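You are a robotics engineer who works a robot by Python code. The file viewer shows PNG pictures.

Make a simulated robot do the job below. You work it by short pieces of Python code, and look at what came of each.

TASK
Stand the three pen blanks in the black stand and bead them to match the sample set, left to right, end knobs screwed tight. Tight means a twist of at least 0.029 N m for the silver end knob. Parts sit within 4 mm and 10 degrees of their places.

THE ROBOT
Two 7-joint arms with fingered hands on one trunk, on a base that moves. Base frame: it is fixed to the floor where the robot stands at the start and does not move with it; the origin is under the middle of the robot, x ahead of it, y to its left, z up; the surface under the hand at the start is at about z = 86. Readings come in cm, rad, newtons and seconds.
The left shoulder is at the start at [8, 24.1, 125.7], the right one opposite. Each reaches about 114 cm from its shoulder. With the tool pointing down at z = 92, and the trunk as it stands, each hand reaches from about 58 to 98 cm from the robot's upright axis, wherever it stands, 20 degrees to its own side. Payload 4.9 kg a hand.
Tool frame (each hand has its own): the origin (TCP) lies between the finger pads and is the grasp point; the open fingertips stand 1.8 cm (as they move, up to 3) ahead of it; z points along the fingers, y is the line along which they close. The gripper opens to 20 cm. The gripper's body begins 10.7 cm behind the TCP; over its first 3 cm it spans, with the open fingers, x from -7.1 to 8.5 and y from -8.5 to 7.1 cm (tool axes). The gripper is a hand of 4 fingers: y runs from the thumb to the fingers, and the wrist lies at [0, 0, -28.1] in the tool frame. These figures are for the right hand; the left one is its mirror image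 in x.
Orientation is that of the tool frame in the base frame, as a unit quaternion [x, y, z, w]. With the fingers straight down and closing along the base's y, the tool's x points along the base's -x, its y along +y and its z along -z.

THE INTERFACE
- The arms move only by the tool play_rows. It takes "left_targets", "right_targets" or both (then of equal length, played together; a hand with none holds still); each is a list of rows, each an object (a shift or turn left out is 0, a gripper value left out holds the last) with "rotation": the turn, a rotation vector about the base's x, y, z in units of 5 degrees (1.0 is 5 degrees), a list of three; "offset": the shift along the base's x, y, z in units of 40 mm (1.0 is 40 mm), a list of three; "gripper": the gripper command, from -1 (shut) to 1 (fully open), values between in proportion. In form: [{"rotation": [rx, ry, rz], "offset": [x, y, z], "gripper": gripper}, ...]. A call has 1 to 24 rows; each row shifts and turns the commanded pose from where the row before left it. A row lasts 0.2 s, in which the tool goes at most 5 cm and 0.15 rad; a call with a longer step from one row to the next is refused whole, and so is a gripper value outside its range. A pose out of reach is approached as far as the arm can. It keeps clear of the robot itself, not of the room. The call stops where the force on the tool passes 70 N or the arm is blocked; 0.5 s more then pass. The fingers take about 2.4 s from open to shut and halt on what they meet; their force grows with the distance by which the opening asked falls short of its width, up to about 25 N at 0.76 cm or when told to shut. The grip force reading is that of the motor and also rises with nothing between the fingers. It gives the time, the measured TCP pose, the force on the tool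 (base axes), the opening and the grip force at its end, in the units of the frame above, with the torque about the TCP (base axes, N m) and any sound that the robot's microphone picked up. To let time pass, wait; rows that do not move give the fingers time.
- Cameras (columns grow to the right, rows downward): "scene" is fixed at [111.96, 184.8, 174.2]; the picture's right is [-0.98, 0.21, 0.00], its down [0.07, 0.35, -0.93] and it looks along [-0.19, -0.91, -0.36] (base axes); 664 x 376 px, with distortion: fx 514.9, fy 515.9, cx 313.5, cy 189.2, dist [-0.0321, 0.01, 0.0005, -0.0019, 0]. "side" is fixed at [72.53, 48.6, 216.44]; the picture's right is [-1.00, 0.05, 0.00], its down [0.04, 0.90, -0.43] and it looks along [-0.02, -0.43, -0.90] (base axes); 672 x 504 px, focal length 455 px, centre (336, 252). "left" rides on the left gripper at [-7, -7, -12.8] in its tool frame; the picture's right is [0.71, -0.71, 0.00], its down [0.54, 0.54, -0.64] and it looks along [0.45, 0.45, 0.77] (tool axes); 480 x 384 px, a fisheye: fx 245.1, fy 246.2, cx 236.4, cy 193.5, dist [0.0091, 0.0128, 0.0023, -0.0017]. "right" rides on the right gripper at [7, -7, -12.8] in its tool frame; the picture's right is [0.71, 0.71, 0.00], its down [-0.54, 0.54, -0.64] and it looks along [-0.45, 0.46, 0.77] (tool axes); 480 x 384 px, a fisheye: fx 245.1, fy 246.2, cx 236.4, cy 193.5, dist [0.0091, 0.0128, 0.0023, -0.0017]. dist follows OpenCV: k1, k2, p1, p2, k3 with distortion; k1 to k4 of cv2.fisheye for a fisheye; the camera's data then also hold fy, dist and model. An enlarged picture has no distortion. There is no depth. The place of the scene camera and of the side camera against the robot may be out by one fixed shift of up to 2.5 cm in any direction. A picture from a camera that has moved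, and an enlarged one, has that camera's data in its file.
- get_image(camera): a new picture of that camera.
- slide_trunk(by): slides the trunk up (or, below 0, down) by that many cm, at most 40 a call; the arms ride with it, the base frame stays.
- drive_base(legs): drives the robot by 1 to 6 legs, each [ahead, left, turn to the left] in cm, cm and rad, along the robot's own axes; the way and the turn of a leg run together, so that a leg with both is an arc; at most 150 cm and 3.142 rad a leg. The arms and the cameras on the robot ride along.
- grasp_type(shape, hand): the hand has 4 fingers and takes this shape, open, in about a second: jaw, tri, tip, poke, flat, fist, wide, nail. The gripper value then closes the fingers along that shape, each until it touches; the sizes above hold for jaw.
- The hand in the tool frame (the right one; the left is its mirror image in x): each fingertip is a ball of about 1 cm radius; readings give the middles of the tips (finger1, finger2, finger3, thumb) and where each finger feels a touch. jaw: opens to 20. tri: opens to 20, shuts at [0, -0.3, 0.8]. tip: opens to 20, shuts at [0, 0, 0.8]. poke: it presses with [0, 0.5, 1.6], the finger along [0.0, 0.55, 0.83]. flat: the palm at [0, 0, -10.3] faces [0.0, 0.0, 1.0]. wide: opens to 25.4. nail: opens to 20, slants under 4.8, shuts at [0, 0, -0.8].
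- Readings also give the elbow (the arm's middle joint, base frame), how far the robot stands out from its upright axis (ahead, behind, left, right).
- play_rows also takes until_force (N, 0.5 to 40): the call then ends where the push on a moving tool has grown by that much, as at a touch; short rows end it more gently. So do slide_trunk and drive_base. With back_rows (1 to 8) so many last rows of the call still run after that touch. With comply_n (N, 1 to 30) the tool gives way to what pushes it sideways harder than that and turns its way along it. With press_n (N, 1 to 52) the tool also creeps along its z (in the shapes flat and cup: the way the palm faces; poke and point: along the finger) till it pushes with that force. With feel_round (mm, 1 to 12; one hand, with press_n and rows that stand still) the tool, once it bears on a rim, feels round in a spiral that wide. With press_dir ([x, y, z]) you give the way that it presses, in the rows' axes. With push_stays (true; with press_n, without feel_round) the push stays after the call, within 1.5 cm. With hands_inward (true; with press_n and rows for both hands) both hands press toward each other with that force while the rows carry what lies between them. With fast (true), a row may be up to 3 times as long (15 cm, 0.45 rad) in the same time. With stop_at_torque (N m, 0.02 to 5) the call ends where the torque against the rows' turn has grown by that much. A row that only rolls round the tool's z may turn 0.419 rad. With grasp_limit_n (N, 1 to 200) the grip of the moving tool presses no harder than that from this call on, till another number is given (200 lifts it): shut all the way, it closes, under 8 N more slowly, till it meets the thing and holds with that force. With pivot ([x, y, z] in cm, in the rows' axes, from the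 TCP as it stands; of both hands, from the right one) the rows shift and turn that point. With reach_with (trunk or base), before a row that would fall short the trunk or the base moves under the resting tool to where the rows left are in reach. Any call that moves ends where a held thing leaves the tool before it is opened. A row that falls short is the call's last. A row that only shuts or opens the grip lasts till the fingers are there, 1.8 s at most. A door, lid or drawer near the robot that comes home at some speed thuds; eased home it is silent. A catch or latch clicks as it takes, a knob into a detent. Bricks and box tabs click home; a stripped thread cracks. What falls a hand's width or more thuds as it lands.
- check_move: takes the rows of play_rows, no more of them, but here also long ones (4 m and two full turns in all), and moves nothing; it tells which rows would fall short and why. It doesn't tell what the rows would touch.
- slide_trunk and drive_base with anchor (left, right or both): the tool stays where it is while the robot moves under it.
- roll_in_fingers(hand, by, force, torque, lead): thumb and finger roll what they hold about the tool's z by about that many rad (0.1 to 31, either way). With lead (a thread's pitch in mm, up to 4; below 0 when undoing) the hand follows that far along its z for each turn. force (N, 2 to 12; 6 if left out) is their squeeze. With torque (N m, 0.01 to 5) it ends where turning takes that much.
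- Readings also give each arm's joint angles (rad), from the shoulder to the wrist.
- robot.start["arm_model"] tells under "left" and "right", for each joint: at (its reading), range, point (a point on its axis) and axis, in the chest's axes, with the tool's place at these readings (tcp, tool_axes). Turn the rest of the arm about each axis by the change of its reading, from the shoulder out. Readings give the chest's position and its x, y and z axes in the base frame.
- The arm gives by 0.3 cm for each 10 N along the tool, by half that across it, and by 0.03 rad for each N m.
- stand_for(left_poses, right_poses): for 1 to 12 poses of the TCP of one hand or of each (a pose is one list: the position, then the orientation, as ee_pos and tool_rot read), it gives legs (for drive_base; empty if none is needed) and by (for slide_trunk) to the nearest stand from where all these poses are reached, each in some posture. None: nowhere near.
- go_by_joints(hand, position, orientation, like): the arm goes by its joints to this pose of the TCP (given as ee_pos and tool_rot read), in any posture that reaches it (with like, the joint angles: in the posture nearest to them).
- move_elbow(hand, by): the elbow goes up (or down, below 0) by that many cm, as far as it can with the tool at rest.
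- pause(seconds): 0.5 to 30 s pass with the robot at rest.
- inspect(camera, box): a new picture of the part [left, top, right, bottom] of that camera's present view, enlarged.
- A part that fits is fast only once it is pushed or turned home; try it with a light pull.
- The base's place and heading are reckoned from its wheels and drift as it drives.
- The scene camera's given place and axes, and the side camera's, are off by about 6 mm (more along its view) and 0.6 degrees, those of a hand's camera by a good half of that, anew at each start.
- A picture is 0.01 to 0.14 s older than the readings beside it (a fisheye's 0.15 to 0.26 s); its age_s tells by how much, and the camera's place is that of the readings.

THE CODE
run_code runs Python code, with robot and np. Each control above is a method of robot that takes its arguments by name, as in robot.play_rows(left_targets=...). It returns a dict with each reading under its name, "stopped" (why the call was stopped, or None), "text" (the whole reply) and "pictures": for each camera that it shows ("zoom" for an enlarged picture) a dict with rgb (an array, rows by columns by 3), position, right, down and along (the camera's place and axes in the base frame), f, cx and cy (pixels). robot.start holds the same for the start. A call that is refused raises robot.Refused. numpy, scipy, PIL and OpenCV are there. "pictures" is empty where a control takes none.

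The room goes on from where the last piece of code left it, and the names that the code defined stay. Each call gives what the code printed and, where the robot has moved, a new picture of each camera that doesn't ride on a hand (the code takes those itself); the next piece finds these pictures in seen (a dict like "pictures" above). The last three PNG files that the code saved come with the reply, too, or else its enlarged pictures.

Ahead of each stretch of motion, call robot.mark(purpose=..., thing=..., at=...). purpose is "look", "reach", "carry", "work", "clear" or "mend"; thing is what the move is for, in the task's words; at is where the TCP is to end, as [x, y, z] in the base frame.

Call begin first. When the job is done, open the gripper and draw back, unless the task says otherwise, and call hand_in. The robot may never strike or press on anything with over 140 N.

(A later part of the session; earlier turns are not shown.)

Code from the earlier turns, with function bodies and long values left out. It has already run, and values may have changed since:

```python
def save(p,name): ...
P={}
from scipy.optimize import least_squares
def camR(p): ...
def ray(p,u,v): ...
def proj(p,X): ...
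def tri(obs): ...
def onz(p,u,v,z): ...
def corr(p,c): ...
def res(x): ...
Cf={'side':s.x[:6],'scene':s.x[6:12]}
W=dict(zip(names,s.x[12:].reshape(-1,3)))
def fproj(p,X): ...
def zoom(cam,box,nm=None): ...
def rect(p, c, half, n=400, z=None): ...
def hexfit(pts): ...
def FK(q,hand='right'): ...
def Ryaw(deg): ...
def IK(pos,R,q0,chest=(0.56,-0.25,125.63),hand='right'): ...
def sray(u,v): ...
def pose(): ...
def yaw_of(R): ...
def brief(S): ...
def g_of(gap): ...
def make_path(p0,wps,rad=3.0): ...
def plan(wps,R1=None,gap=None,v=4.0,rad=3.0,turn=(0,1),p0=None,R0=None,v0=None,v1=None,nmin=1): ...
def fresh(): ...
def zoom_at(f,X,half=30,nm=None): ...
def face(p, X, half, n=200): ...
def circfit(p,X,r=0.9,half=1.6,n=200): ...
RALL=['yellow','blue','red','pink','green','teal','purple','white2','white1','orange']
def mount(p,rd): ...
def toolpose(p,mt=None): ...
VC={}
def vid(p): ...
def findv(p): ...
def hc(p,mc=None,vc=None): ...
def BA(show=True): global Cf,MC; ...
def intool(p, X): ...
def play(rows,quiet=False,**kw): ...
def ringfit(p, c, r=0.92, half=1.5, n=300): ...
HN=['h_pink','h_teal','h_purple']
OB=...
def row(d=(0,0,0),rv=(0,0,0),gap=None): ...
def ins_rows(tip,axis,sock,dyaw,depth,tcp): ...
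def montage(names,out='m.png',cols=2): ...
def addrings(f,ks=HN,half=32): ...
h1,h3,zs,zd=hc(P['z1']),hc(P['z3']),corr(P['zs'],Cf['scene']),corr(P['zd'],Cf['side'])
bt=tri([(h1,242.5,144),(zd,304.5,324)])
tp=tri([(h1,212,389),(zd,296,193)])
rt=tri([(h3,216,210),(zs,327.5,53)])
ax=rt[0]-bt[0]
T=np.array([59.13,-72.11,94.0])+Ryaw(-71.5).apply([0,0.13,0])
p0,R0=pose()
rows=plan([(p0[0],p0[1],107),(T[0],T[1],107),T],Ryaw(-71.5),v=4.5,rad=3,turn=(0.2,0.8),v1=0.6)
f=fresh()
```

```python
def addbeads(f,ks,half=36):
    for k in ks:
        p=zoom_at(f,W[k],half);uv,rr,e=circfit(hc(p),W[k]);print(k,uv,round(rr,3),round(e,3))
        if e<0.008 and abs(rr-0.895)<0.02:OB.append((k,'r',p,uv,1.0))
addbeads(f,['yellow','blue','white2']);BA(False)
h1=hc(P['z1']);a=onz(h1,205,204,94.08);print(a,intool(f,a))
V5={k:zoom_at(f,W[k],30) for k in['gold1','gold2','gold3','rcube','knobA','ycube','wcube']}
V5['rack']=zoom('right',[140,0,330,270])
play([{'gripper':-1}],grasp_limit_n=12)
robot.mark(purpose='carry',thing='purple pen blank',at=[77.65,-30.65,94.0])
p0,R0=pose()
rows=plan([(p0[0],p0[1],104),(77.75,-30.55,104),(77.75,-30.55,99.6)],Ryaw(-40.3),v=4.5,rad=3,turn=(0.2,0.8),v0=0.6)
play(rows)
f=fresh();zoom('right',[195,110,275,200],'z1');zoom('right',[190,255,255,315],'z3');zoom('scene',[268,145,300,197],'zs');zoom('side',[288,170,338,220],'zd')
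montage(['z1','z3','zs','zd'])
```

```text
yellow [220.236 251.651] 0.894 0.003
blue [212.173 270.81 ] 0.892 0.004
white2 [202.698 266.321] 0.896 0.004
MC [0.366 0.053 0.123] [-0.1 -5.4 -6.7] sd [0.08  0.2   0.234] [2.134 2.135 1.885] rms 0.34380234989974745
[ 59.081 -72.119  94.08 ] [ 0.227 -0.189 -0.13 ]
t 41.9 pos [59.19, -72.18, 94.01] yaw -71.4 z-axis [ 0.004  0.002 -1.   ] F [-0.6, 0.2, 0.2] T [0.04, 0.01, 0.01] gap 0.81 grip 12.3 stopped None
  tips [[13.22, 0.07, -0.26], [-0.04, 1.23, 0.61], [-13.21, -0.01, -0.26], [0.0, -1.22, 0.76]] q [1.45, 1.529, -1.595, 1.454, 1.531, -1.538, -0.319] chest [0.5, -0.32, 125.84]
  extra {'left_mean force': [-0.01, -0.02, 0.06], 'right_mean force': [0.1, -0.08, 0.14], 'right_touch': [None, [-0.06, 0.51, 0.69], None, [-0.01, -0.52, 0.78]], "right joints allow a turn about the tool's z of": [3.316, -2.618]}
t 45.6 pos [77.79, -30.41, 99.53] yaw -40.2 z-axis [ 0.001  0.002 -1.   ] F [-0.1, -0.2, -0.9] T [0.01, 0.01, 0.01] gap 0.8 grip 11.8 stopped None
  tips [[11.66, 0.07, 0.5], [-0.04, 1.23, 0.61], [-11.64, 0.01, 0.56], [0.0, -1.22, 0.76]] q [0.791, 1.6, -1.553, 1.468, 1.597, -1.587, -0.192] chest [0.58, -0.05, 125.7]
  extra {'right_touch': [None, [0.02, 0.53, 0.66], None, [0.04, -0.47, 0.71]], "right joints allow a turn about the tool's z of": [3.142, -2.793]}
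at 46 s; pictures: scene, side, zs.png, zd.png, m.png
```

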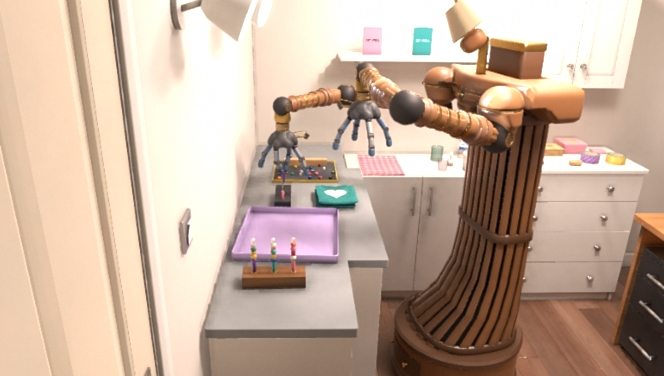

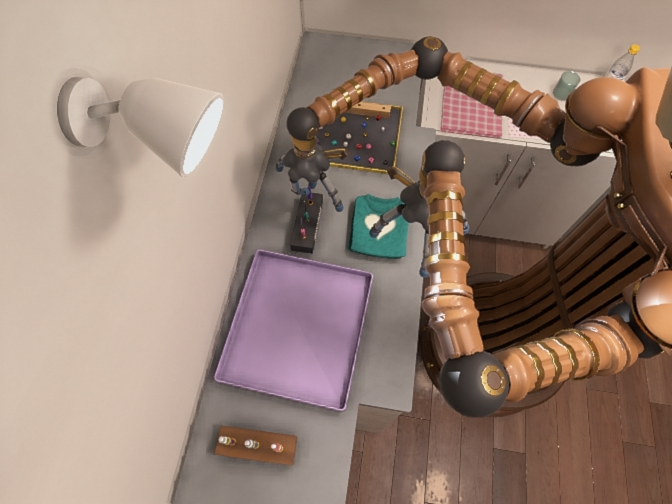

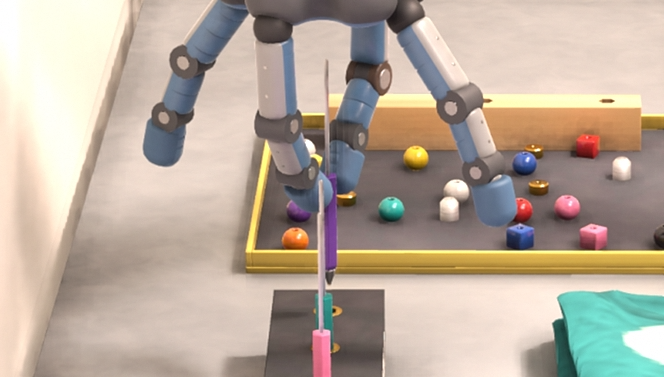

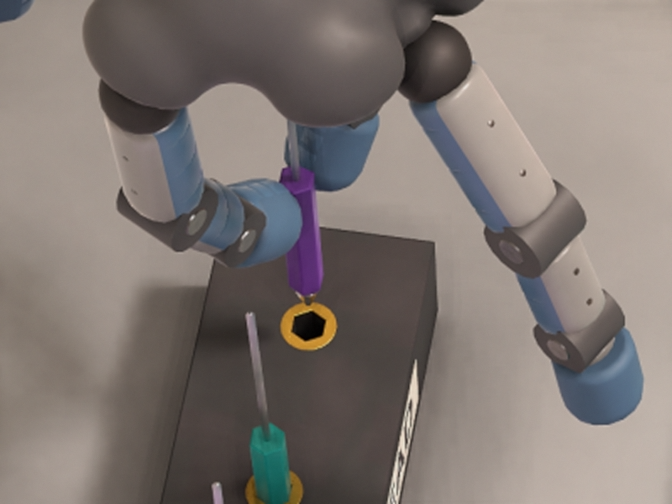

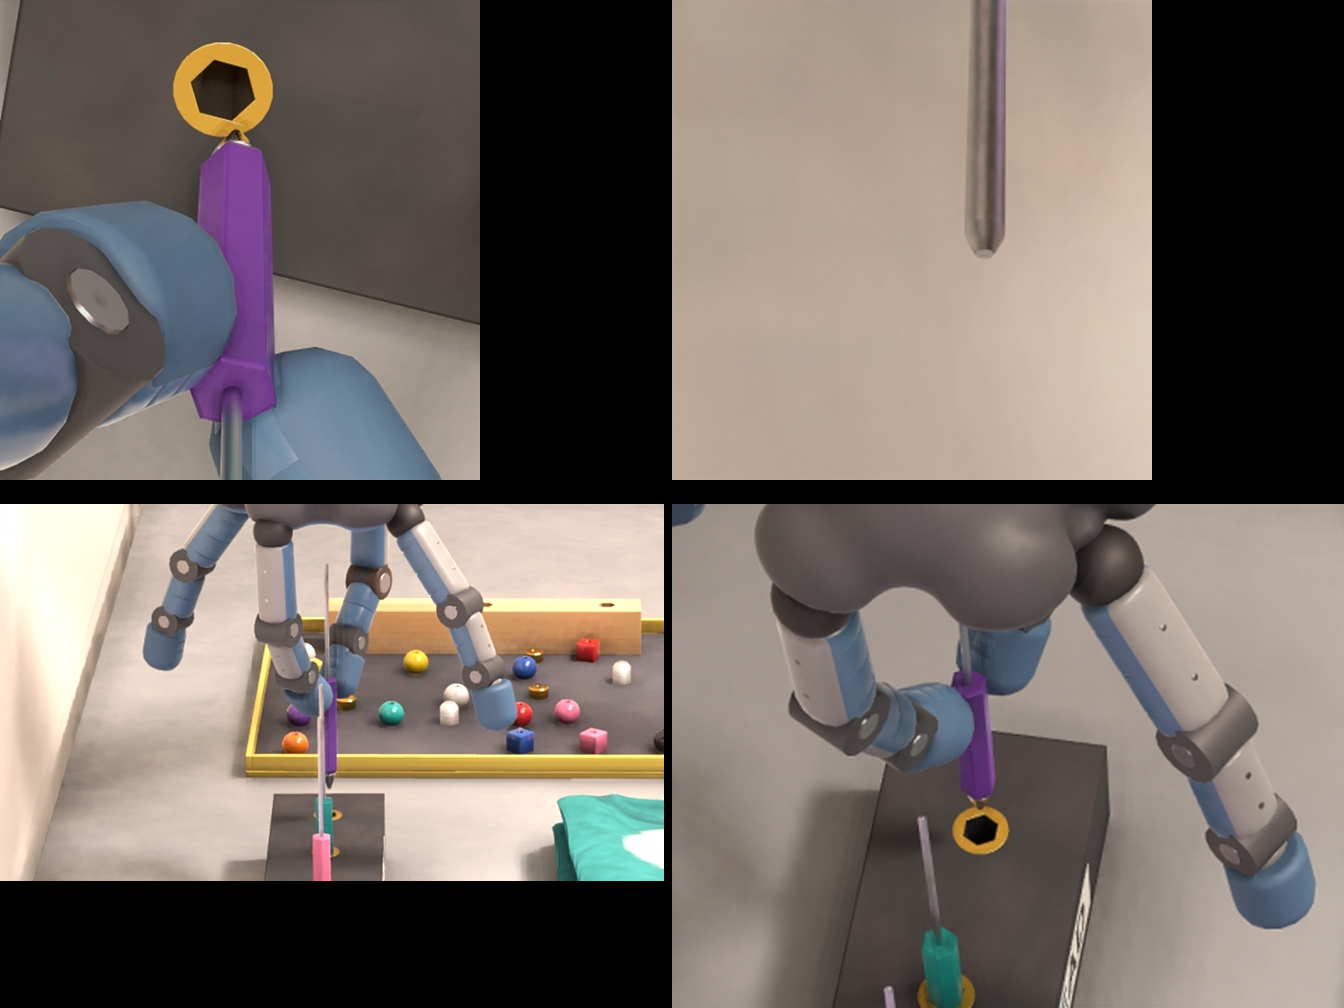

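```python
addrings(f);BA(False)
h1,h3,zs,zd=hc(P['z1']),hc(P['z3']),corr(P['zs'],Cf['scene']),corr(P['zd'],Cf['side'])
bt=tri([(h1,237,131),(zd,309,304),(zs,330.5,284)]);tp=tri([(h1,233,393),(zd,297,179)]);rt=tri([(h3,313,254),(zs,327,61)])
print(bt,tp,rt,W['h_purple'],proj(zd,W['h_purple']),proj(h1,W['h_purple']))
ax=rt[0]-bt[0];print(np.linalg.norm(ax),ax/np.linalg.norm(ax),np.linalg.norm(rt[0]-tp[0]))
print('barrel',hexfit([onz(h1,*uv,tp[0][2]) for uv in [(229,360),(268,369),(276,403),(243,428),(201,418),(191,387)]]))
print(intool(f,bt[0]),intool(f,tp[0]),intool(f,rt[0]))
print('teal rod tip',onz(zd,250.5,315,101.5))
zoom_at(f,np.r_[W['h_teal'][:2],101.5],30,'z2');zoom_at(f,np.r_[W['h_pink'][:2],101.5],30,'z4');save(f,'r.png')
```

```text
h_pink [222.132 261.01 ] 0.911 0.003 0.7666666666666667
h_teal [228.769 261.01 ] 0.913 0.002 0.775
h_purple [242.712 258.053] 0.911 0.002 0.975
MC [0.374 0.045 0.12 ] [-0.1 -5.8 -6.7] sd [0.08  0.199 0.233] [2.147 2.098 1.841] rms 0.34988989025732325
(array([ 77.546, -30.382,  92.584]), [np.float64(0.027747357253942583), np.float64(0.0561258402109834), np.float64(0.03924998736795068)]) (array([ 77.611, -30.35 ,  99.76 ]), [np.float64(0.0030140382434129375), np.float64(0.0030140382434082572)]) (array([ 77.568, -30.285, 107.203]), [np.float64(0.06432271928670863), np.float64(0.0643227192867247)]) [ 77.674 -30.668  90.705] [309.281 326.61 ] [223.142  90.907]
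14.619710479664326 [0.001 0.007 1.   ] 7.443345382761797
barrel (array([ 77.636, -30.33 ]), np.float64(17.663540346757884), np.float64(0.9702028549067204))
[ 0.234 -0.183  7.042] [ 0.229 -0.103 -0.135] [ 0.328 -0.067 -7.577]
teal rod tip [ 78.978 -24.445 101.5  ]
at 46 s; pictures: z2.png, z4.png, r.png
```

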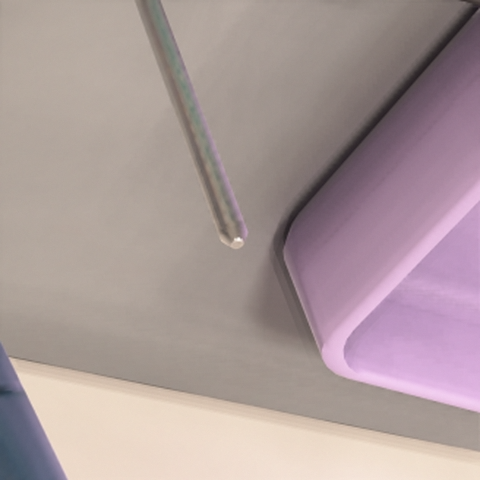

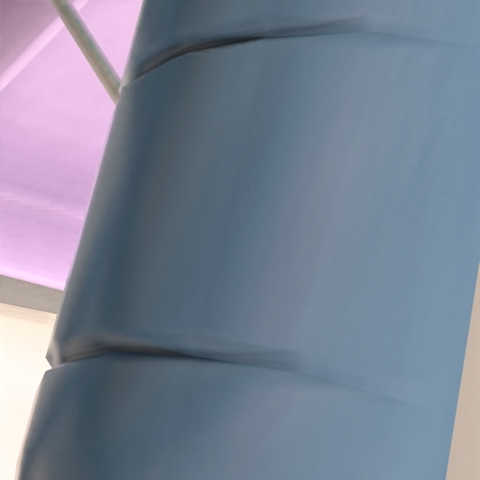

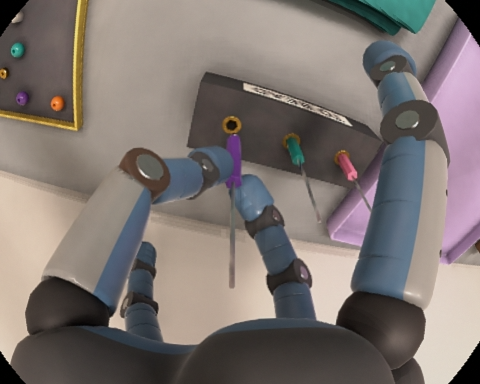

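```python
for v in VC:print(np.array(v),VC[v][:3],VC[v][3:]*1000)
print('teal tip',tri([(zd,250.5,315),(hc(P['z2']),236.5,243)]))
W['tip_teal']=tri([(zd,250.5,315),(hc(P['z2']),236.5,243)])[0]
rows=ins_rows(np.array([77.59,-30.38,92.45]),np.array([0,0.007,1]),W['h_purple'],1.0,5.6,pose()[0])
play(rows,until_force=4)
f=fresh();zoom('right',[190,120,280,220],'z1');zoom('scene',[268,150,300,202],'zs')
```

```text
[ 46.08 -64.62 128.02] [-0.007 -0.002  0.019] [2.18  0.454 1.52 ]
[ 41.23 -66.06 118.52] [ 0.049  0.01  -0.042] [-1.167  0.017 -0.911]
[ 41.18 -65.77 106.9 ] [ 0.006 -0.024  0.014] [-1.181 -1.394 -1.344]
[ 69.96 -18.97 113.38] [0.016 0.008 0.025] [-0.809 -1.237  1.001]
[ 59.11 -69.64 106.9 ] [-0.044 -0.029  0.008] [-0.43   2.597 -0.756]
[ 68.85 -25.15 112.58] [-0.012  0.006  0.028] [ 0.378 -0.016 -0.282]
[ 50.32 -67.89 106.76] [ 0.     0.032 -0.008] [1.226 0.195 0.827]
[ 67.87 -31.28 112.48] [-0.007 -0.001 -0.051] [-1.473  1.859  0.236]
teal tip (array([ 78.978, -24.429, 101.527]), [np.float64(0.0011185918683986908), np.float64(0.0011185918683838446)])
t 49.7 pos [77.94, -30.75, 93.96] yaw -39.3 z-axis [-0.002  0.005 -1.   ] F [-0.4, 1.0, 1.2] T [0.0, -0.01, 0.01] gap 0.8 grip 11.7 stopped stopped in row 17 (right hand): the force on the tool changed by as much as was asked; the commanded pose now lies on the row's line, as far along as the tool got
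  tips [[11.66, 0.07, 0.5], [-0.04, 1.23, 0.61], [-11.64, 0.01, 0.56], [0.0, -1.22, 0.76]] q [0.792, 1.541, -1.602, 1.456, 1.548, -1.532, -0.218] chest [0.57, -0.13, 125.42]
  extra {'right_touch': [None, [0.03, 0.44, 0.73], None, [-0.07, -0.55, 0.71]], "right joints allow a turn about the tool's z of": [3.142, -2.618], 'stopped in row 17 (right hand)': "the force on the tool changed by as much as was asked; the commanded pose now lies on the row's line, as far along as the tool got"}
at 50 s; pictures: scene, side, z1.png, zs.png
```

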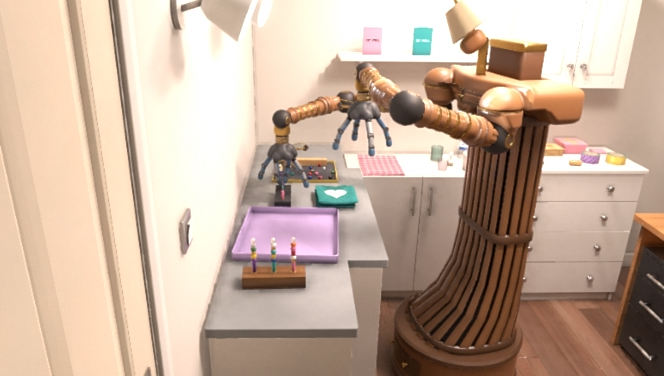

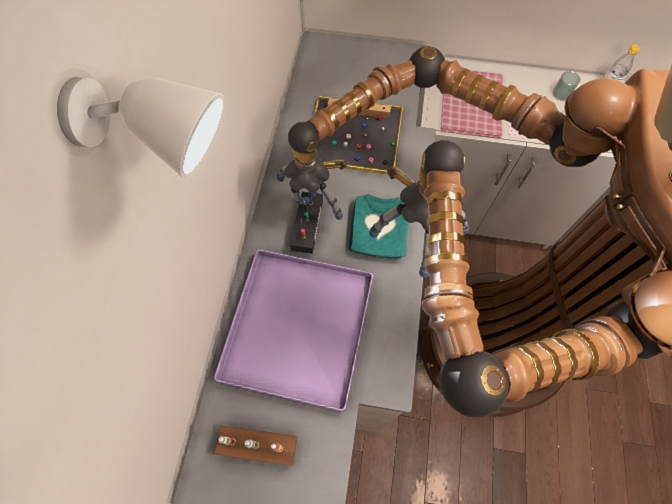

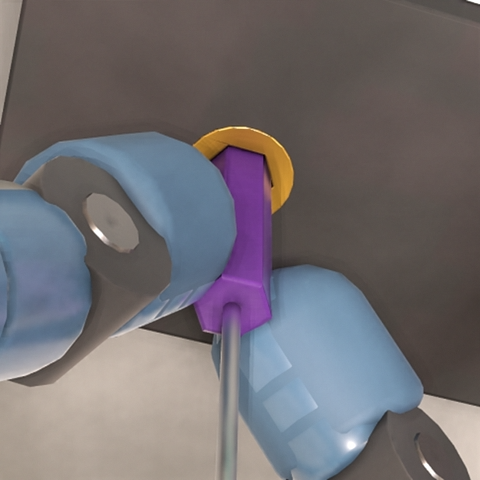

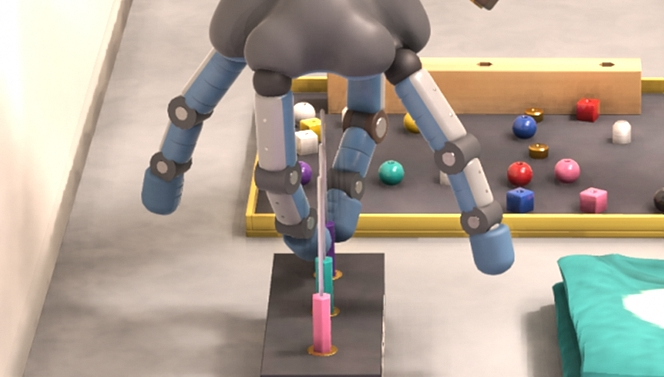

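```python
ks=list(V5)[:7]
for k in ks:P['v5'+k]=V5[k]
P['v5rack']=V5['rack']
montage(['v5'+k for k in ['gold1','gold2','rcube','ycube','wcube','knobA']],cols=3)
save(V5['rack'],'rack.png')
```

```text
at 50 s; pictures: m.png, rack.png
```

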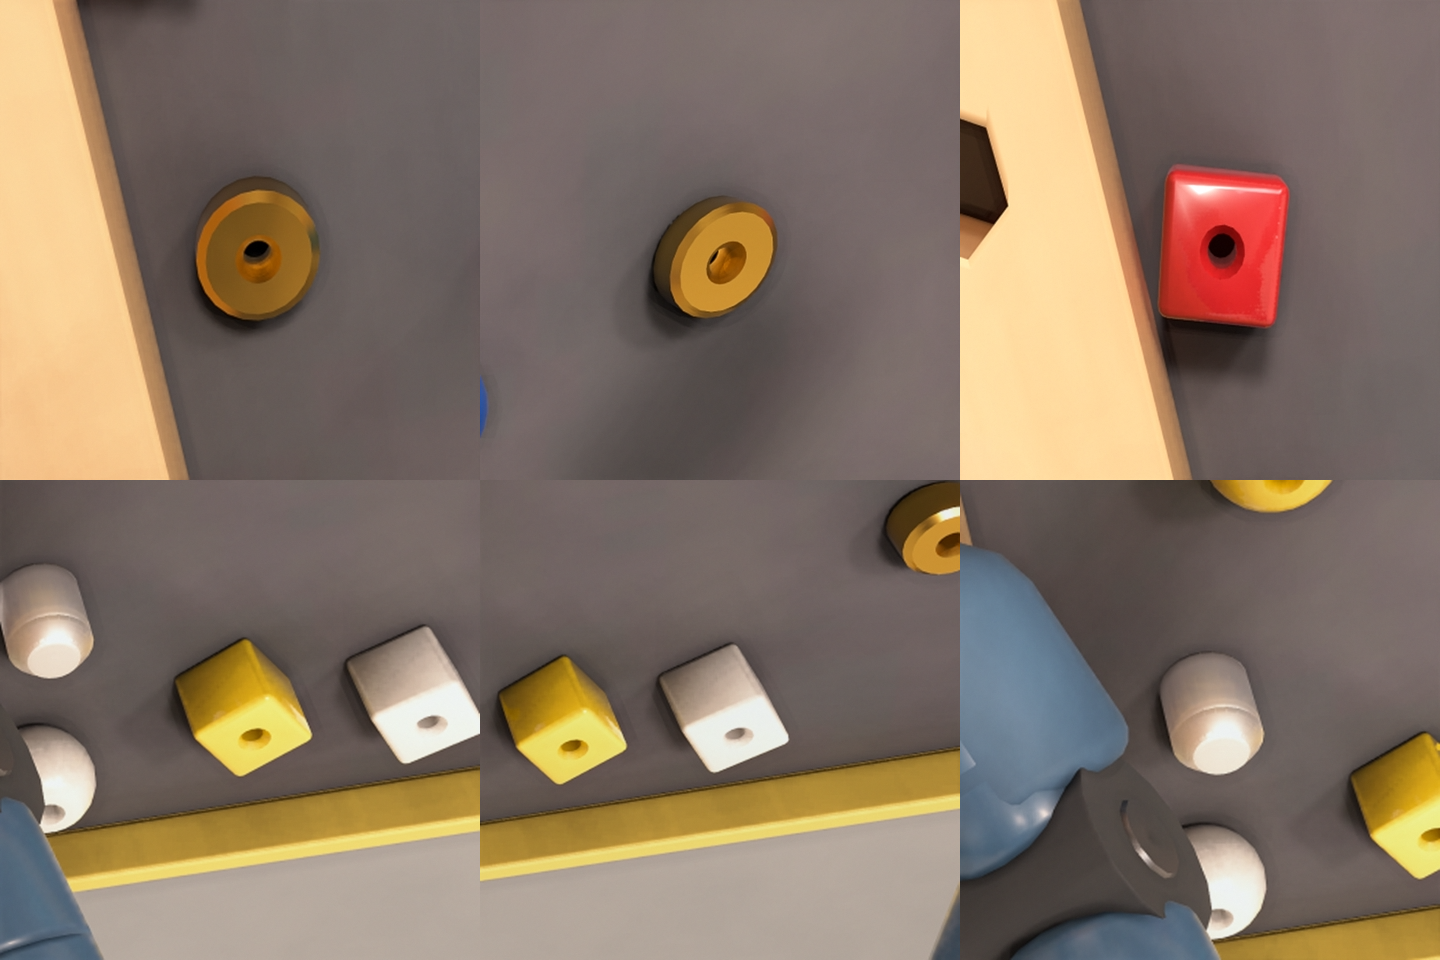

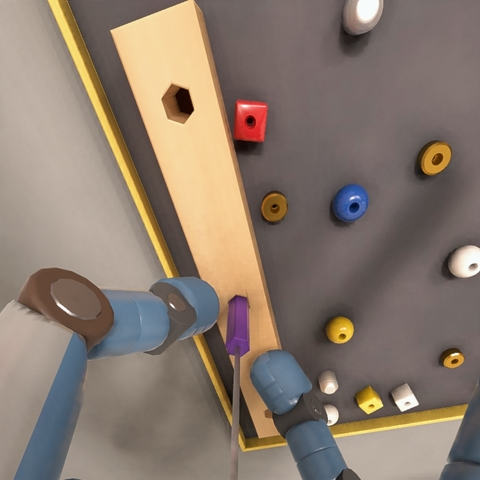

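```python
st=corr(P['side_tray'],Cf['side']);sc=corr(P['scene_tray'],Cf['scene']);rt_=hc(P['r_tray']);cv=hc(P['cubes_v']);rk=hc(V5['rack'])
G={}
def T3(name,ob):
    X,e=tri(ob);G[name]=X;print(name,X,np.round(e,3))
T3('gold1',[(hc(V5['gold1']),258.5,260),(st,406.3,181.5),(rt_,223.5,201.5)])
T3('gold2',[(hc(V5['gold2']),246,262.5),(st,393.3,276.5),(rt_,278.5,275.5)])
T3('rcube',[(hc(V5['rcube']),262.5,252),(st,468,177.5),(rt_,252.5,167.5)])
T3('ycube',[(hc(V5['ycube']),254.5,258.5),(cv,222.5,282),(st,155.5,194.5)])
T3('wcube',[(hc(V5['wcube']),259,254),(cv,339.5,270),(st,143,225.5)])
T3('knobA',[(hc(V5['knobA']),260,276),(cv,87.5,212),(st,203.5,165)])
def sq(p,uvs,z):
    pts=np.array([onz(p,*uv,z) for uv in uvs])[:,:2];c=pts.mean(0);d=pts-c
    a=np.angle(np.mean(np.exp(4j*(np.arctan2(d[:,1],d[:,0])-np.pi/4))))/4
    return c,np.degrees(a),np.linalg.norm(d,axis=1).mean()*2**.5
print('rcube',sq(hc(V5['rcube']),[(204,180),(329,187),(317,330),(198,319)],G['rcube'][2]))
print('ycube',sq(cv,[(223,246),(261,280),(214,316),(182,283)],G['ycube'][2]))
print('wcube',sq(cv,[(301,263),(356,235),(377,275),(322,306)],G['wcube'][2]))
T3('rack1',[(rt_,252,77),(rk,110,31)]);T3('rack2',[(rt_,279,121),(rk,195,0)]);T3('rack3',[(st,184,107),(sc,180,195)])
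for n,a,b,c in[('t1',(135,63),(127,206),None),('t2',(605,123),(526,207),(282,-5)),('t3',(46,420),(104,338),(235,446)),('t4',None,(545,338),(441,334))]:
    T3(n,[(p,*uv) for p,uv in((st,a),(sc,b),(rt_,c)) if uv])
print([onz(hc(V5['gold1']),*uv,G['gold1'][2]-0.08) for uv in[(196,258),(320,256)]],[onz(hc(V5['gold1']),*uv,G['gold1'][2]) for uv in[(237,260),(280,260)]])
print('rack foot',[onz(hc(V5['gold1']),*uv,86.82) for uv in[(78,0),(188,478)]],[onz(hc(V5['rcube']),*uv,86.82) for uv in[(120,0),(228,478)]])
for k,a,b in[('gold3',(179.5,277.5),(203.5,357.5)),('knobB',(492.5,241),(306,208)),('knobC',(283.5,324),(265,348.5)),('bcube',(347,405),(325.5,365)),('pcube',(426.5,416),(360.5,344))]:T3(k,[(st,*a),(rt_,*b)])
sd=corr(robot.start['pictures']['side'],Cf['side'])
print('shirt',[onz(sd,*uv,89) for uv in[(356,196),(410,200),(405,258),(349,252)]])
print(tri([(corr(P['side_stand'],Cf['side']),597,108),(corr(P['scene_stand'],Cf['scene']),570,100)]))
```

```text
gold1 [ 56.145 -68.558  87.536] [0.031 0.007 0.024]
gold2 [ 57.513 -60.677  87.541] [0.04  0.012 0.049]
rcube [ 52.119 -68.113  88.211] [0.044 0.035 0.075]
ycube [ 72.719 -67.489  88.215] [0.028 0.007 0.022]
wcube [ 73.594 -64.908  88.214] [0.009 0.009 0.007]
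knobA [ 69.503 -69.825  88.304] [0.068 0.021 0.05 ]
rcube (array([ 52.194, -68.129]), np.float64(-29.86136290376272), np.float64(1.373071083990578))
ycube (array([ 72.676, -67.543]), np.float64(23.61048318523617), np.float64(1.356339575620438))
wcube (array([ 73.593, -64.932]), np.float64(11.235035231786501), np.float64(1.3693242223930522))
rack1 [ 47.501 -71.231  90.184] [0.045 0.045]
rack2 [ 48.006 -68.312  89.062] [0.016 0.016]
rack3 [ 70.699 -72.476  90.789] [0.051 0.051]
t1 [ 73.893 -79.254  87.906] [0.105 0.105]
t2 [ 42.656 -72.57   88.02 ] [0.059 0.119 0.132]
t3 [ 80.094 -50.045  87.65 ] [0.048 0.056 0.083]
t4 [ 48.838 -43.286  87.748] [0.058 0.058]
[array([ 55.862, -69.208,  87.456]), array([ 56.467, -67.929,  87.456])] [array([ 56.066, -68.791,  87.536]), array([ 56.282, -68.352,  87.536])]
rack foot [array([ 53.078, -69.316,  86.82 ]), array([ 58.443, -70.463,  86.82 ])] [array([ 49.471, -68.578,  86.82 ]), array([ 54.354, -69.656,  86.82 ])]
gold3 [ 71.327 -61.13   87.491] [0.021 0.021]
knobB [ 50.945 -62.758  88.211] [0.039 0.039]
knobC [ 64.789 -56.66   88.037] [0.055 0.055]
bcube [ 61.141 -50.102  88.147] [0.032 0.032]
pcube [ 56.256 -49.104  88.129] [0.005 0.005]
shirt [array([ 62.496, -33.647,  89.   ]), array([ 44.665, -31.409,  89.   ]), array([ 48.533, -10.336,  89.   ]), array([ 65.888, -13.071,  89.   ])]
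(array([ 62.441, -32.575,  89.969]), [np.float64(0.017105323571131884), np.float64(0.017105323571140318)])
at 50 s; pictures: none, as the robot has not moved
```

```python
ZM=86.83
G['rcube'][:2]=[52.17,-68.13]
IT={}
for k in RALL: IT[k]=dict(c=np.r_[W[k][:2],ZM+.83],r=.9,h=1.66,kind='round')
IT['black']=dict(c=np.array([51.35,-47.95,ZM+.83]),r=.9,h=1.66,kind='round')
for k in('gold1','gold2','gold3'):IT[k]=dict(c=np.r_[G[k][:2],ZM+.35],r=.7,h=.7,kind='gold')
for k in('rcube','ycube','wcube','bcube','pcube'):IT[k]=dict(c=np.r_[G[k][:2],ZM+.7],r=.95,h=1.4,kind='cube')
for k in('knobA','knobB','knobC'):IT[k]=dict(c=np.r_[G[k][:2],ZM+.75],r=.7,h=1.5,kind='knob')
def boxd(X,c,ang,half,ztop):
    u=np.array([np.cos(np.radians(ang)),np.sin(np.radians(ang))]);v=np.array([-u[1],u[0]]);d=X[:,:2]-c
    q=np.stack([abs(d@u)-half[0],abs(d@v)-half[1],X[:,2]-ztop],1)
    return np.linalg.norm(np.maximum(q,0),axis=1)+np.minimum(q.max(1),0)
ua=np.array([np.cos(np.radians(-12.1)),np.sin(np.radians(-12.1))]);va=np.array([-ua[1],ua[0]])
tc=np.mean([G[k][:2] for k in('t1','t2','t3','t4')],0)
rc=np.array([59.11,-72.1]);print('rack half width',(np.array([53.08,-69.33])-rc)@va)
BOX={'rack':(rc,-12.1,(11.6,1.46),90.25),'rim+u':(tc+ua*15.8,-12.1,(.2,15),87.95),'rim-u':(tc-ua*15.8,-12.1,(.2,15),87.95),'rim+v':(tc+va*14.8,-12.1,(16,.2),87.95),'rim-v':(tc-va*14.8,-12.1,(16,.2),87.95),
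 'stand':(np.array([78.8,-24.57]),-11,(3.5,10),90.72),'shirt':(np.array([55.3,-22]),-11,(9.5,11),90.3),'wall':(np.array([96.5,-26.1])+ua*4.5,-12.1,(5,100),200),'cab':(np.array([10,-95]),-12.1,(26,26),88)}
def seg(a,b,r0,r1,n=6): return [(np.array(a)*(1-t)+np.array(b)*t,r0*(1-t)+r1*t) for t in np.linspace(0,1,n)]
def handsph(gaps,outer):
    pin=[];out=[]
    for s in(1,-1):
        for g in gaps:
            y=g/2+1;pin+=seg((0,s*y,.78),(0,s*(y+1.55),-1.1),1.02,1.2,4)+seg((0,s*(y+1.55),-1.1),(0,s*(4.4+.58*y),-4.7),1.2,1.4)+seg((0,s*(4.4+.58*y),-4.7),(0,s*5.3,-11.2),1.4,1.3)
        for t in outer:
            a=np.array([s*(14.6-3.1*t),0,-1.3+1.9*np.sin(t*1.2)/np.sin(1.2)]);k=np.array([s*(11-1.8*t),0,-5.9+.9*t]);out+=seg(a,k,1.05,1.35)+seg(k,(s*5.3,0,-11.2),1.35,1.3)
    return pin,out
def clear(T,psi,gaps,outer,skip=(),extra=()):
    res=[]
    for sp in handsph(gaps,outer):
        X=Ryaw(psi).apply(np.array([s[0] for s in sp]))+T;r=np.array([s[1] for s in sp]);best=(9,'')
        for k,it in list(IT.items())+list(extra):
            if k in skip:continue
            if it['kind']=='round':d=np.linalg.norm(X-it['c'],axis=1)-.9
            else:
                q=np.stack([np.linalg.norm(X[:,:2]-it['c'][:2],axis=1)-it['r'],X[:,2]-it['c'][2]-it['h']/2],1);d=np.linalg.norm(np.maximum(q,0),axis=1)+np.minimum(q.max(1),0)
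            best=min(best,(round(float((d-r).min()),2),k))
        for k,b in BOX.items():best=min(best,(round(float((boxd(X,*b)-r).min()),2),k))
        res.append(best)
    return res
def scan(k,gone=(),w=None,psis=range(-150,31,10)):
    it=IT[k];w=w or {'round':1.8,'gold':1.4,'cube':1.4,'knob':1.35}[it['kind']];T=np.r_[it['c'][:2],ZM+1.85]
    print('--',k,it['c'])
    for psi in psis:
        a=clear(T,psi,(w,w+1.0),(0,.25,.5,.75,1),(k,)+tuple(gone));b=clear(T,psi,(w,),(0,),(k,)+tuple(gone))
        print(psi,a,b[1])
scan('gold2')
```

```text
rack half width 1.4444596315112896
-- gold2 [ 57.513 -60.677  87.18 ]
-150 [(0.47, 'blue'), (0.65, 'teal')] (1.16, 'rim-u')
-140 [(0.89, 'blue'), (-1.15, 'rack')] (-0.01, 'rack')
-130 [(1.34, 'blue'), (-2.5, 'rack')] (-0.46, 'rack')
-120 [(1.74, 'blue'), (-2.4, 'rack')] (0.01, 'rack')
-110 [(1.9, 'white2'), (-2.16, 'rack')] (0.48, 'rack')
-100 [(1.48, 'white2'), (-2.16, 'rack')] (0.6, 'rack')
-90 [(1.22, 'white2'), (-2.16, 'rack')] (0.32, 'rack')
-80 [(1.16, 'white2'), (-2.33, 'rack')] (-0.25, 'rack')
-70 [(1.31, 'white2'), (-2.29, 'rack')] (-0.98, 'rack')
-60 [(1.65, 'white2'), (-1.92, 'rack')] (-1.32, 'rack')
-50 [(1.47, 'blue'), (-0.64, 'rack')] (-0.64, 'rack')
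-40 [(1.03, 'blue'), (-0.6, 'yellow')] (0.61, 'knobA')
-30 [(0.59, 'blue'), (-0.65, 'green')] (1.03, 'knobA')
-20 [(0.21, 'blue'), (-0.71, 'rim-u')] (1.19, 'ycube')
-10 [(-0.07, 'blue'), (-0.81, 'rim-u')] (1.22, 'wcube')
0 [(-0.21, 'blue'), (-0.62, 'rim-u')] (1.41, 'gold3')
10 [(-0.13, 'blue'), (-0.51, 'rim-u')] (1.43, 'rim-u')
20 [(0.12, 'blue'), (-1.19, 'teal')] (1.0, 'rim-u')
30 [(0.47, 'blue'), (0.65, 'teal')] (1.16, 'rim-u')
at 50 s; pictures: none, as the robot has not moved
```

```python
robot.mark(purpose='clear',thing='purple pen blank',at=[77.9,-30.7,105])
play([row(gap=2.6)],quiet=True)
c=IT['gold2']['c'];T=np.r_[c[:2],ZM+1.8]
robot.mark(purpose='reach',thing='gold spacer bead',at=T.tolist())
p0,R0=pose()
rows=plan([(p0[0],p0[1],106.5),(T[0],T[1],103),T+[0,0,1.0]],Ryaw(30),v=4.5,rad=2.5,turn=(0.22,0.85),v1=0.6)
print(len(rows),robot.check_move(right_targets=rows[:24])['text'])
play(rows)
f=fresh();save(f,'r.png');zoom('right',[190,125,280,215],'z1');zoom('scene',[285,140,340,185],'zs')
```

```text
16 every row is in reach
right fingertips at the last pose, as now bent (base frame): [[44.9, -68.0, 90.7], [56.4, -58.8, 88.8], [70.0, -53.6, 90.8], [58.6, -62.7, 88.8]]
t 54.9 pos [57.54, -60.86, 89.61] yaw 30.0 z-axis [ 0.     0.006 -1.   ] F [-0.9, -0.4, -0.1] T [0.0, 0.03, -0.02] gap 2.5 grip 0.1 stopped None
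  tips [[14.54, -0.02, -1.35], [0.04, 2.28, 0.79], [-14.58, -0.02, -1.31], [-0.05, -2.2, 0.75]] q [1.48, 1.433, -1.613, 1.747, 1.429, -1.548, -1.819] chest [0.45, -0.27, 125.63]
  extra {"right joints allow a turn about the tool's z of": [4.887, -1.047]}
at 55 s; pictures: scene, side, r.png, z1.png, zs.png
```

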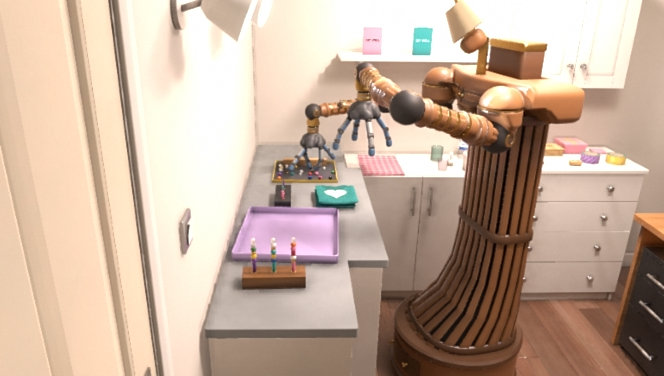

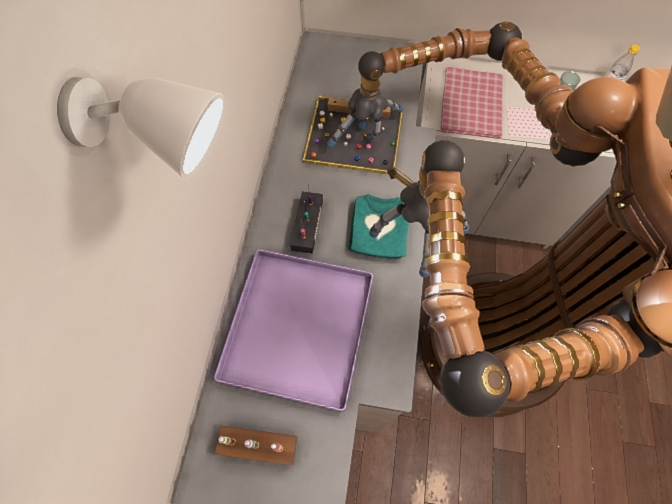

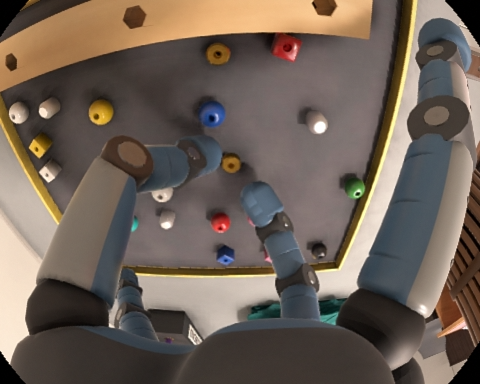

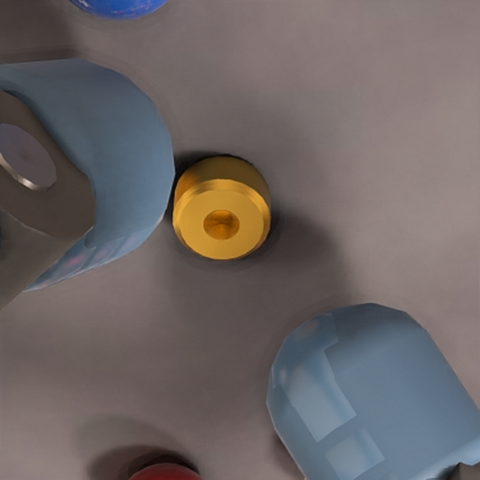

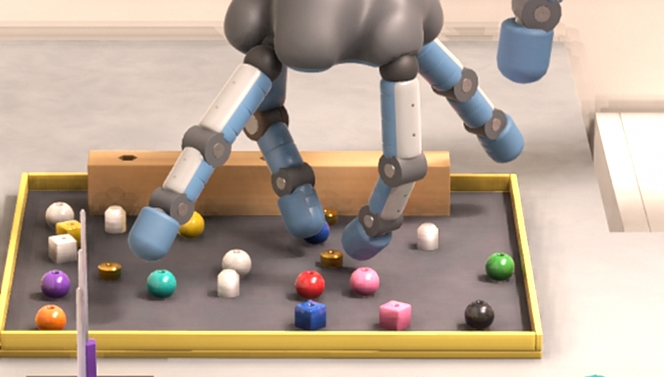

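```python
addbeads(f,['yellow','blue','red','green'])
OB+=[('g2top','r',P['z1'],(222,225),1.0),('g2top','r',V5['gold2'],(246,262.5),1.0),('g2top','side',P['side_tray'],(393.3,276.5),0.7)]
BA()
print(intool(f,W['g2top']))
zoom_at(f,G['rcube'],34,'z2');zoom_at(f,G['gold1'],34,'z3');zoom_at(f,G['knobB'],30,'z4');montage(['z2','z3','z4'],cols=3)
```

```text
yellow [276.216 266.143] 0.884 0.003
blue [240.011 253.132] 0.88 0.004
red [236.956 222.863] 0.887 0.005
green [202.337 234.444] 0.888 0.004
MC [0.428 0.051 0.124] [ 0.  -5.1 -6.9] sd [0.049 0.196 0.23 ] [1.837 1.87  1.659] rms 0.4001912916254133
{'side': array([-0.015, -0.382,  1.393,  0.001,  0.001,  0.007]), 'scene': array([-0.115,  0.296,  0.634,  0.002,  0.006, -0.009])}
[ 46.08 -64.62 128.02] [ 0.029  0.003 -0.002] [ 2.02  -0.17   1.343]
[ 41.23 -66.06 118.52] [ 0.04   0.007 -0.066] [-1.354  0.406 -1.107]
[ 41.18 -65.77 106.9 ] [ 0.001 -0.03  -0.011] [-1.245 -0.706 -1.304]
[ 69.96 -18.97 113.38] [0.018 0.018 0.023] [-0.273 -1.262  1.15 ]
[ 59.11 -69.64 106.9 ] [-0.046 -0.026 -0.012] [-0.615  3.154 -0.922]
[ 68.85 -25.15 112.58] [-0.009  0.013  0.022] [ 0.776 -0.058 -0.157]
[ 50.32 -67.89 106.76] [-0.007  0.029 -0.011] [1.097 1.285 0.903]
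[ 67.87 -31.28 112.48] [-0.003  0.005 -0.058] [-1.32   1.777  0.245]
[ 54.86 -70.51 102.46] [-0.024 -0.02   0.173] [1.762 0.758 0.236]
blue [ 57.649 -64.9    87.596]
g2top [ 57.544 -60.598  87.54 ]
green [ 47.996 -56.026  87.597]
h_pink [ 80.027 -18.389  90.676]
h_purple [ 77.692 -30.588  90.671]
h_teal [ 78.856 -24.49   90.679]
k1 [ 98.791  41.068 102.594]
k2 [ 92.703  42.047 102.589]
k3 [ 86.542  42.963 102.588]
orange [ 76.419 -52.105  87.599]
pink [ 56.741 -54.986  87.598]
pinktip0 [ 50.256 -70.23  101.499]
pinktop0 [ 50.286 -70.247  94.031]
purple [ 75.181 -58.183  87.599]
red [ 60.109 -55.053  87.598]
sc1 [ 80.41  -34.992  90.627]
sc2 [ 73.527 -33.611  90.68 ]
sc3 [ 84.171 -15.311  90.661]
sc4 [ 77.256 -14.     90.604]
teal [ 68.877 -57.028  87.598]
white1 [ 72.889 -70.9    87.598]
white2 [ 63.698 -59.76   87.599]
yellow [ 65.129 -67.629  87.599]
[-0.139  0.043  2.383]
at 55 s; pictures: z3.png, z4.png, m.png
```

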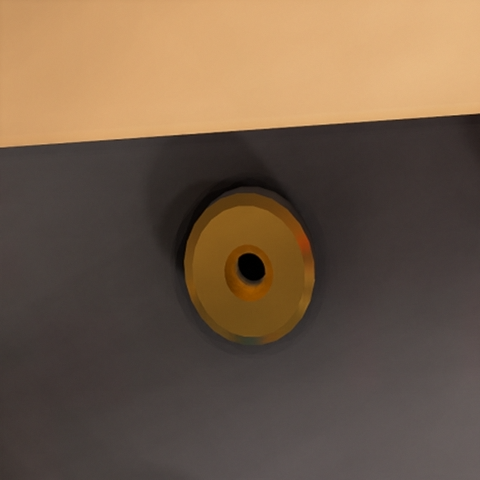

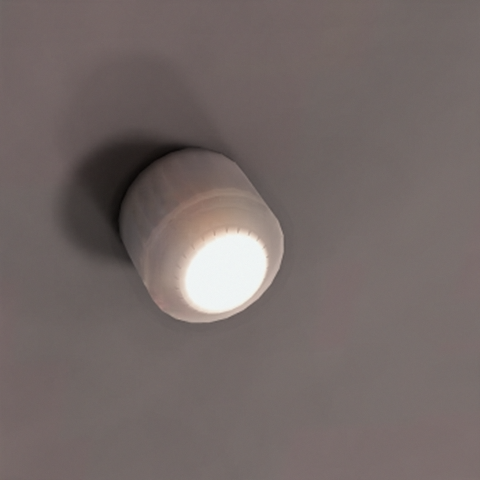

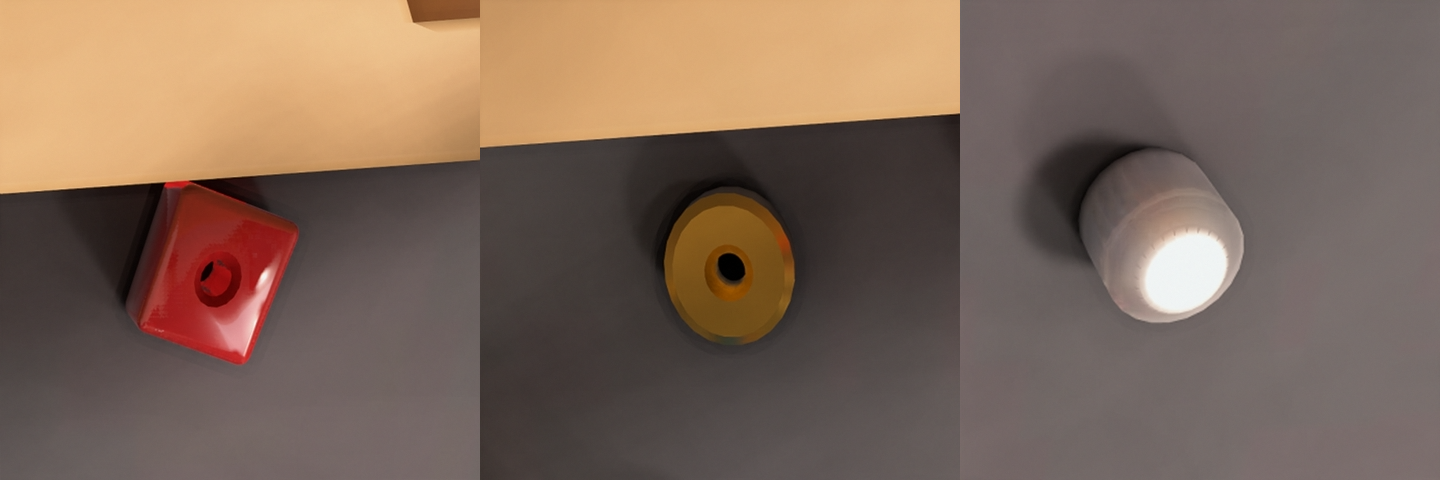

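```python
p0,R0=pose();d=R0.apply([-0.14,0.04,0]);d[2]=0
rows=[row(d+[0,0,-0.4]),row([0,0,-0.35])]+[row([0,0,-0.12])]*9
play(rows,until_force=2)
f=fresh();zoom('right',[190,125,280,215],'z1');zoom('scene',[285,140,340,185],'zs')
```

```text
t 56.9 pos [57.55, -60.65, 88.44] yaw 29.8 z-axis [ 0.001  0.002 -1.   ] F [0.5, 0.6, 1.2] T [0.01, -0.04, 0.01] gap 2.58 grip 0.1 stopped stopped in row 8 (right hand): the force on the tool changed by as much as was asked; the commanded pose now lies on the row's line, as far along as the tool got
  tips [[14.54, -0.02, -1.35], [0.06, 2.19, 0.85], [-14.58, -0.02, -1.31], [-0.05, -2.2, 0.75]] q [1.477, 1.417, -1.623, 1.742, 1.412, -1.538, -1.819] chest [0.44, -0.26, 125.63]
  extra {'right_touch': [None, None, None, [0.38, -2.41, 1.9]], "right joints allow a turn about the tool's z of": [4.887, -1.047], 'stopped in row 8 (right hand)': "the force on the tool changed by as much as was asked; the commanded pose now lies on the row's line, as far along as the tool got"}
at 57 s; pictures: scene, side, z1.png, zs.png
```

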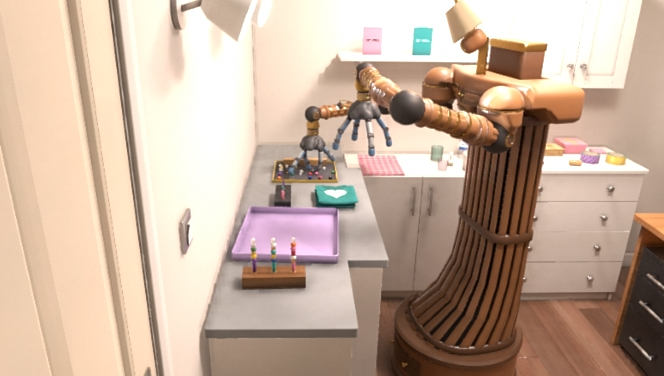

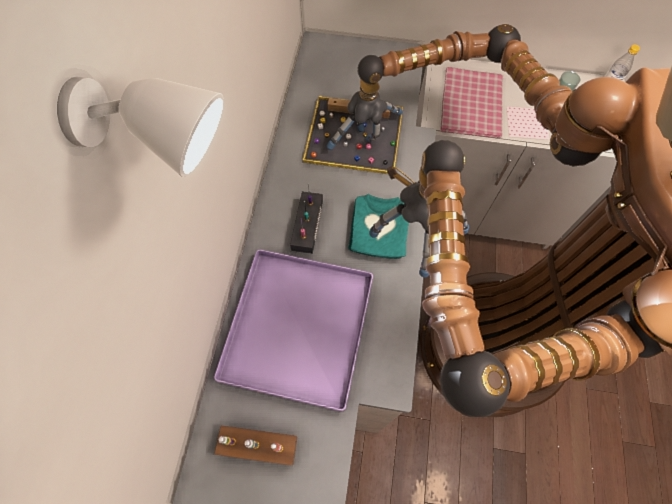

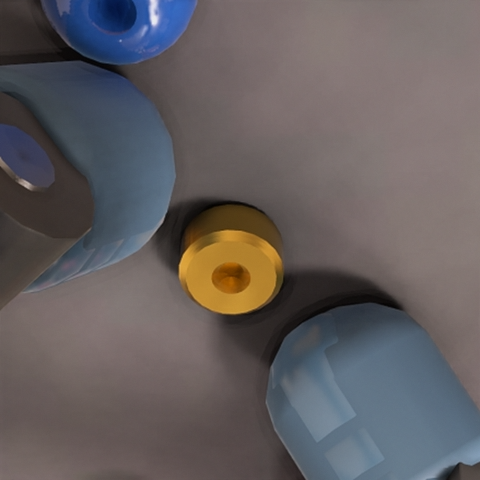

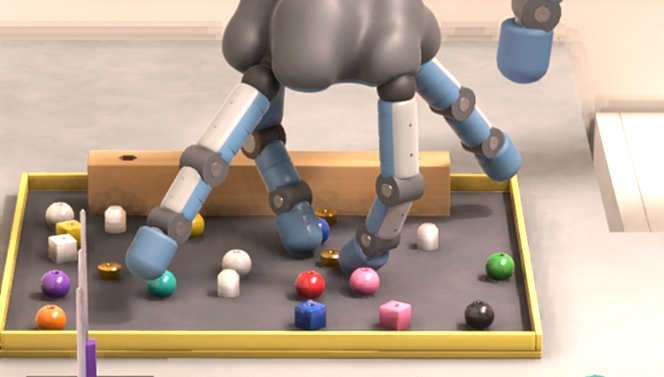

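```python
import inspect as _i
def pnp(f,ob,sig=(.1,.1,.12,.003,.003,.003)):
    # correct this view's pose from known world points; ob=[(X,picture,uv,sigma)]
    def res(v):
        return np.r_[np.ravel([(proj(hc(p,vc=v),X)-np.array(uv))/sg for X,p,uv,sg in ob]),v/np.array(sig)]
    s=least_squares(res,np.zeros(6),loss='soft_l1',f_scale=2)
    k=findv(f)
    if k is not None:del VC[k]
    VC[tuple(f['position'])]=s.x;print('view',s.x[:3],s.x[3:]*1000,'rms',np.sqrt(np.mean(s.fun[:-6]**2)).round(2));return s.x
def beadobs(f,ks,half=36):
    ob=[]
    for k in ks:
        p=zoom_at(f,W[k],half);uv,rr,e=circfit(hc(p),W[k])
        if e<0.008 and abs(rr-0.895)<0.025:ob.append((W[k],p,uv,1.0))
        else:print('skip',k,rr,e)
    return ob
pnp(f,beadobs(f,['yellow','blue','red','green'])+[(W['g2top'],P['z1'],(231,278),1.0)])
print(intool(f,W['g2top']),intool(f,np.r_[W['g2top'][:2],ZM]))
play([row(gap=1.0)],grasp_limit_n=5)
f=fresh();zoom('right',[190,125,280,215],'z1')
```

```text
view [ 0.073 -0.17  -0.063] [-0.241  0.735  0.233] rms 0.26
[0.079 0.054 0.898] [0.082 0.052 1.608]
t 58.0 pos [57.62, -60.67, 88.37] yaw 29.8 z-axis [ 0.001  0.004 -1.   ] F [0.3, 0.4, 0.6] T [0.0, -0.06, 0.05] gap 1.19 grip 4.9 stopped None
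  tips [[14.33, 0.01, -1.12], [0.12, 1.41, 0.67], [-14.38, 0.01, -1.1], [0.05, -1.54, 0.72]] q [1.478, 1.417, -1.623, 1.744, 1.412, -1.539, -1.82] chest [0.43, -0.25, 125.63]
  extra {'left_mean force': [0.0, 0.12, -0.05], 'right_mean force': [0.11, 0.12, 0.76], "right joints allow a turn about the tool's z of": [4.887, -1.047]}
at 58 s; pictures: scene, side, z1.png
```

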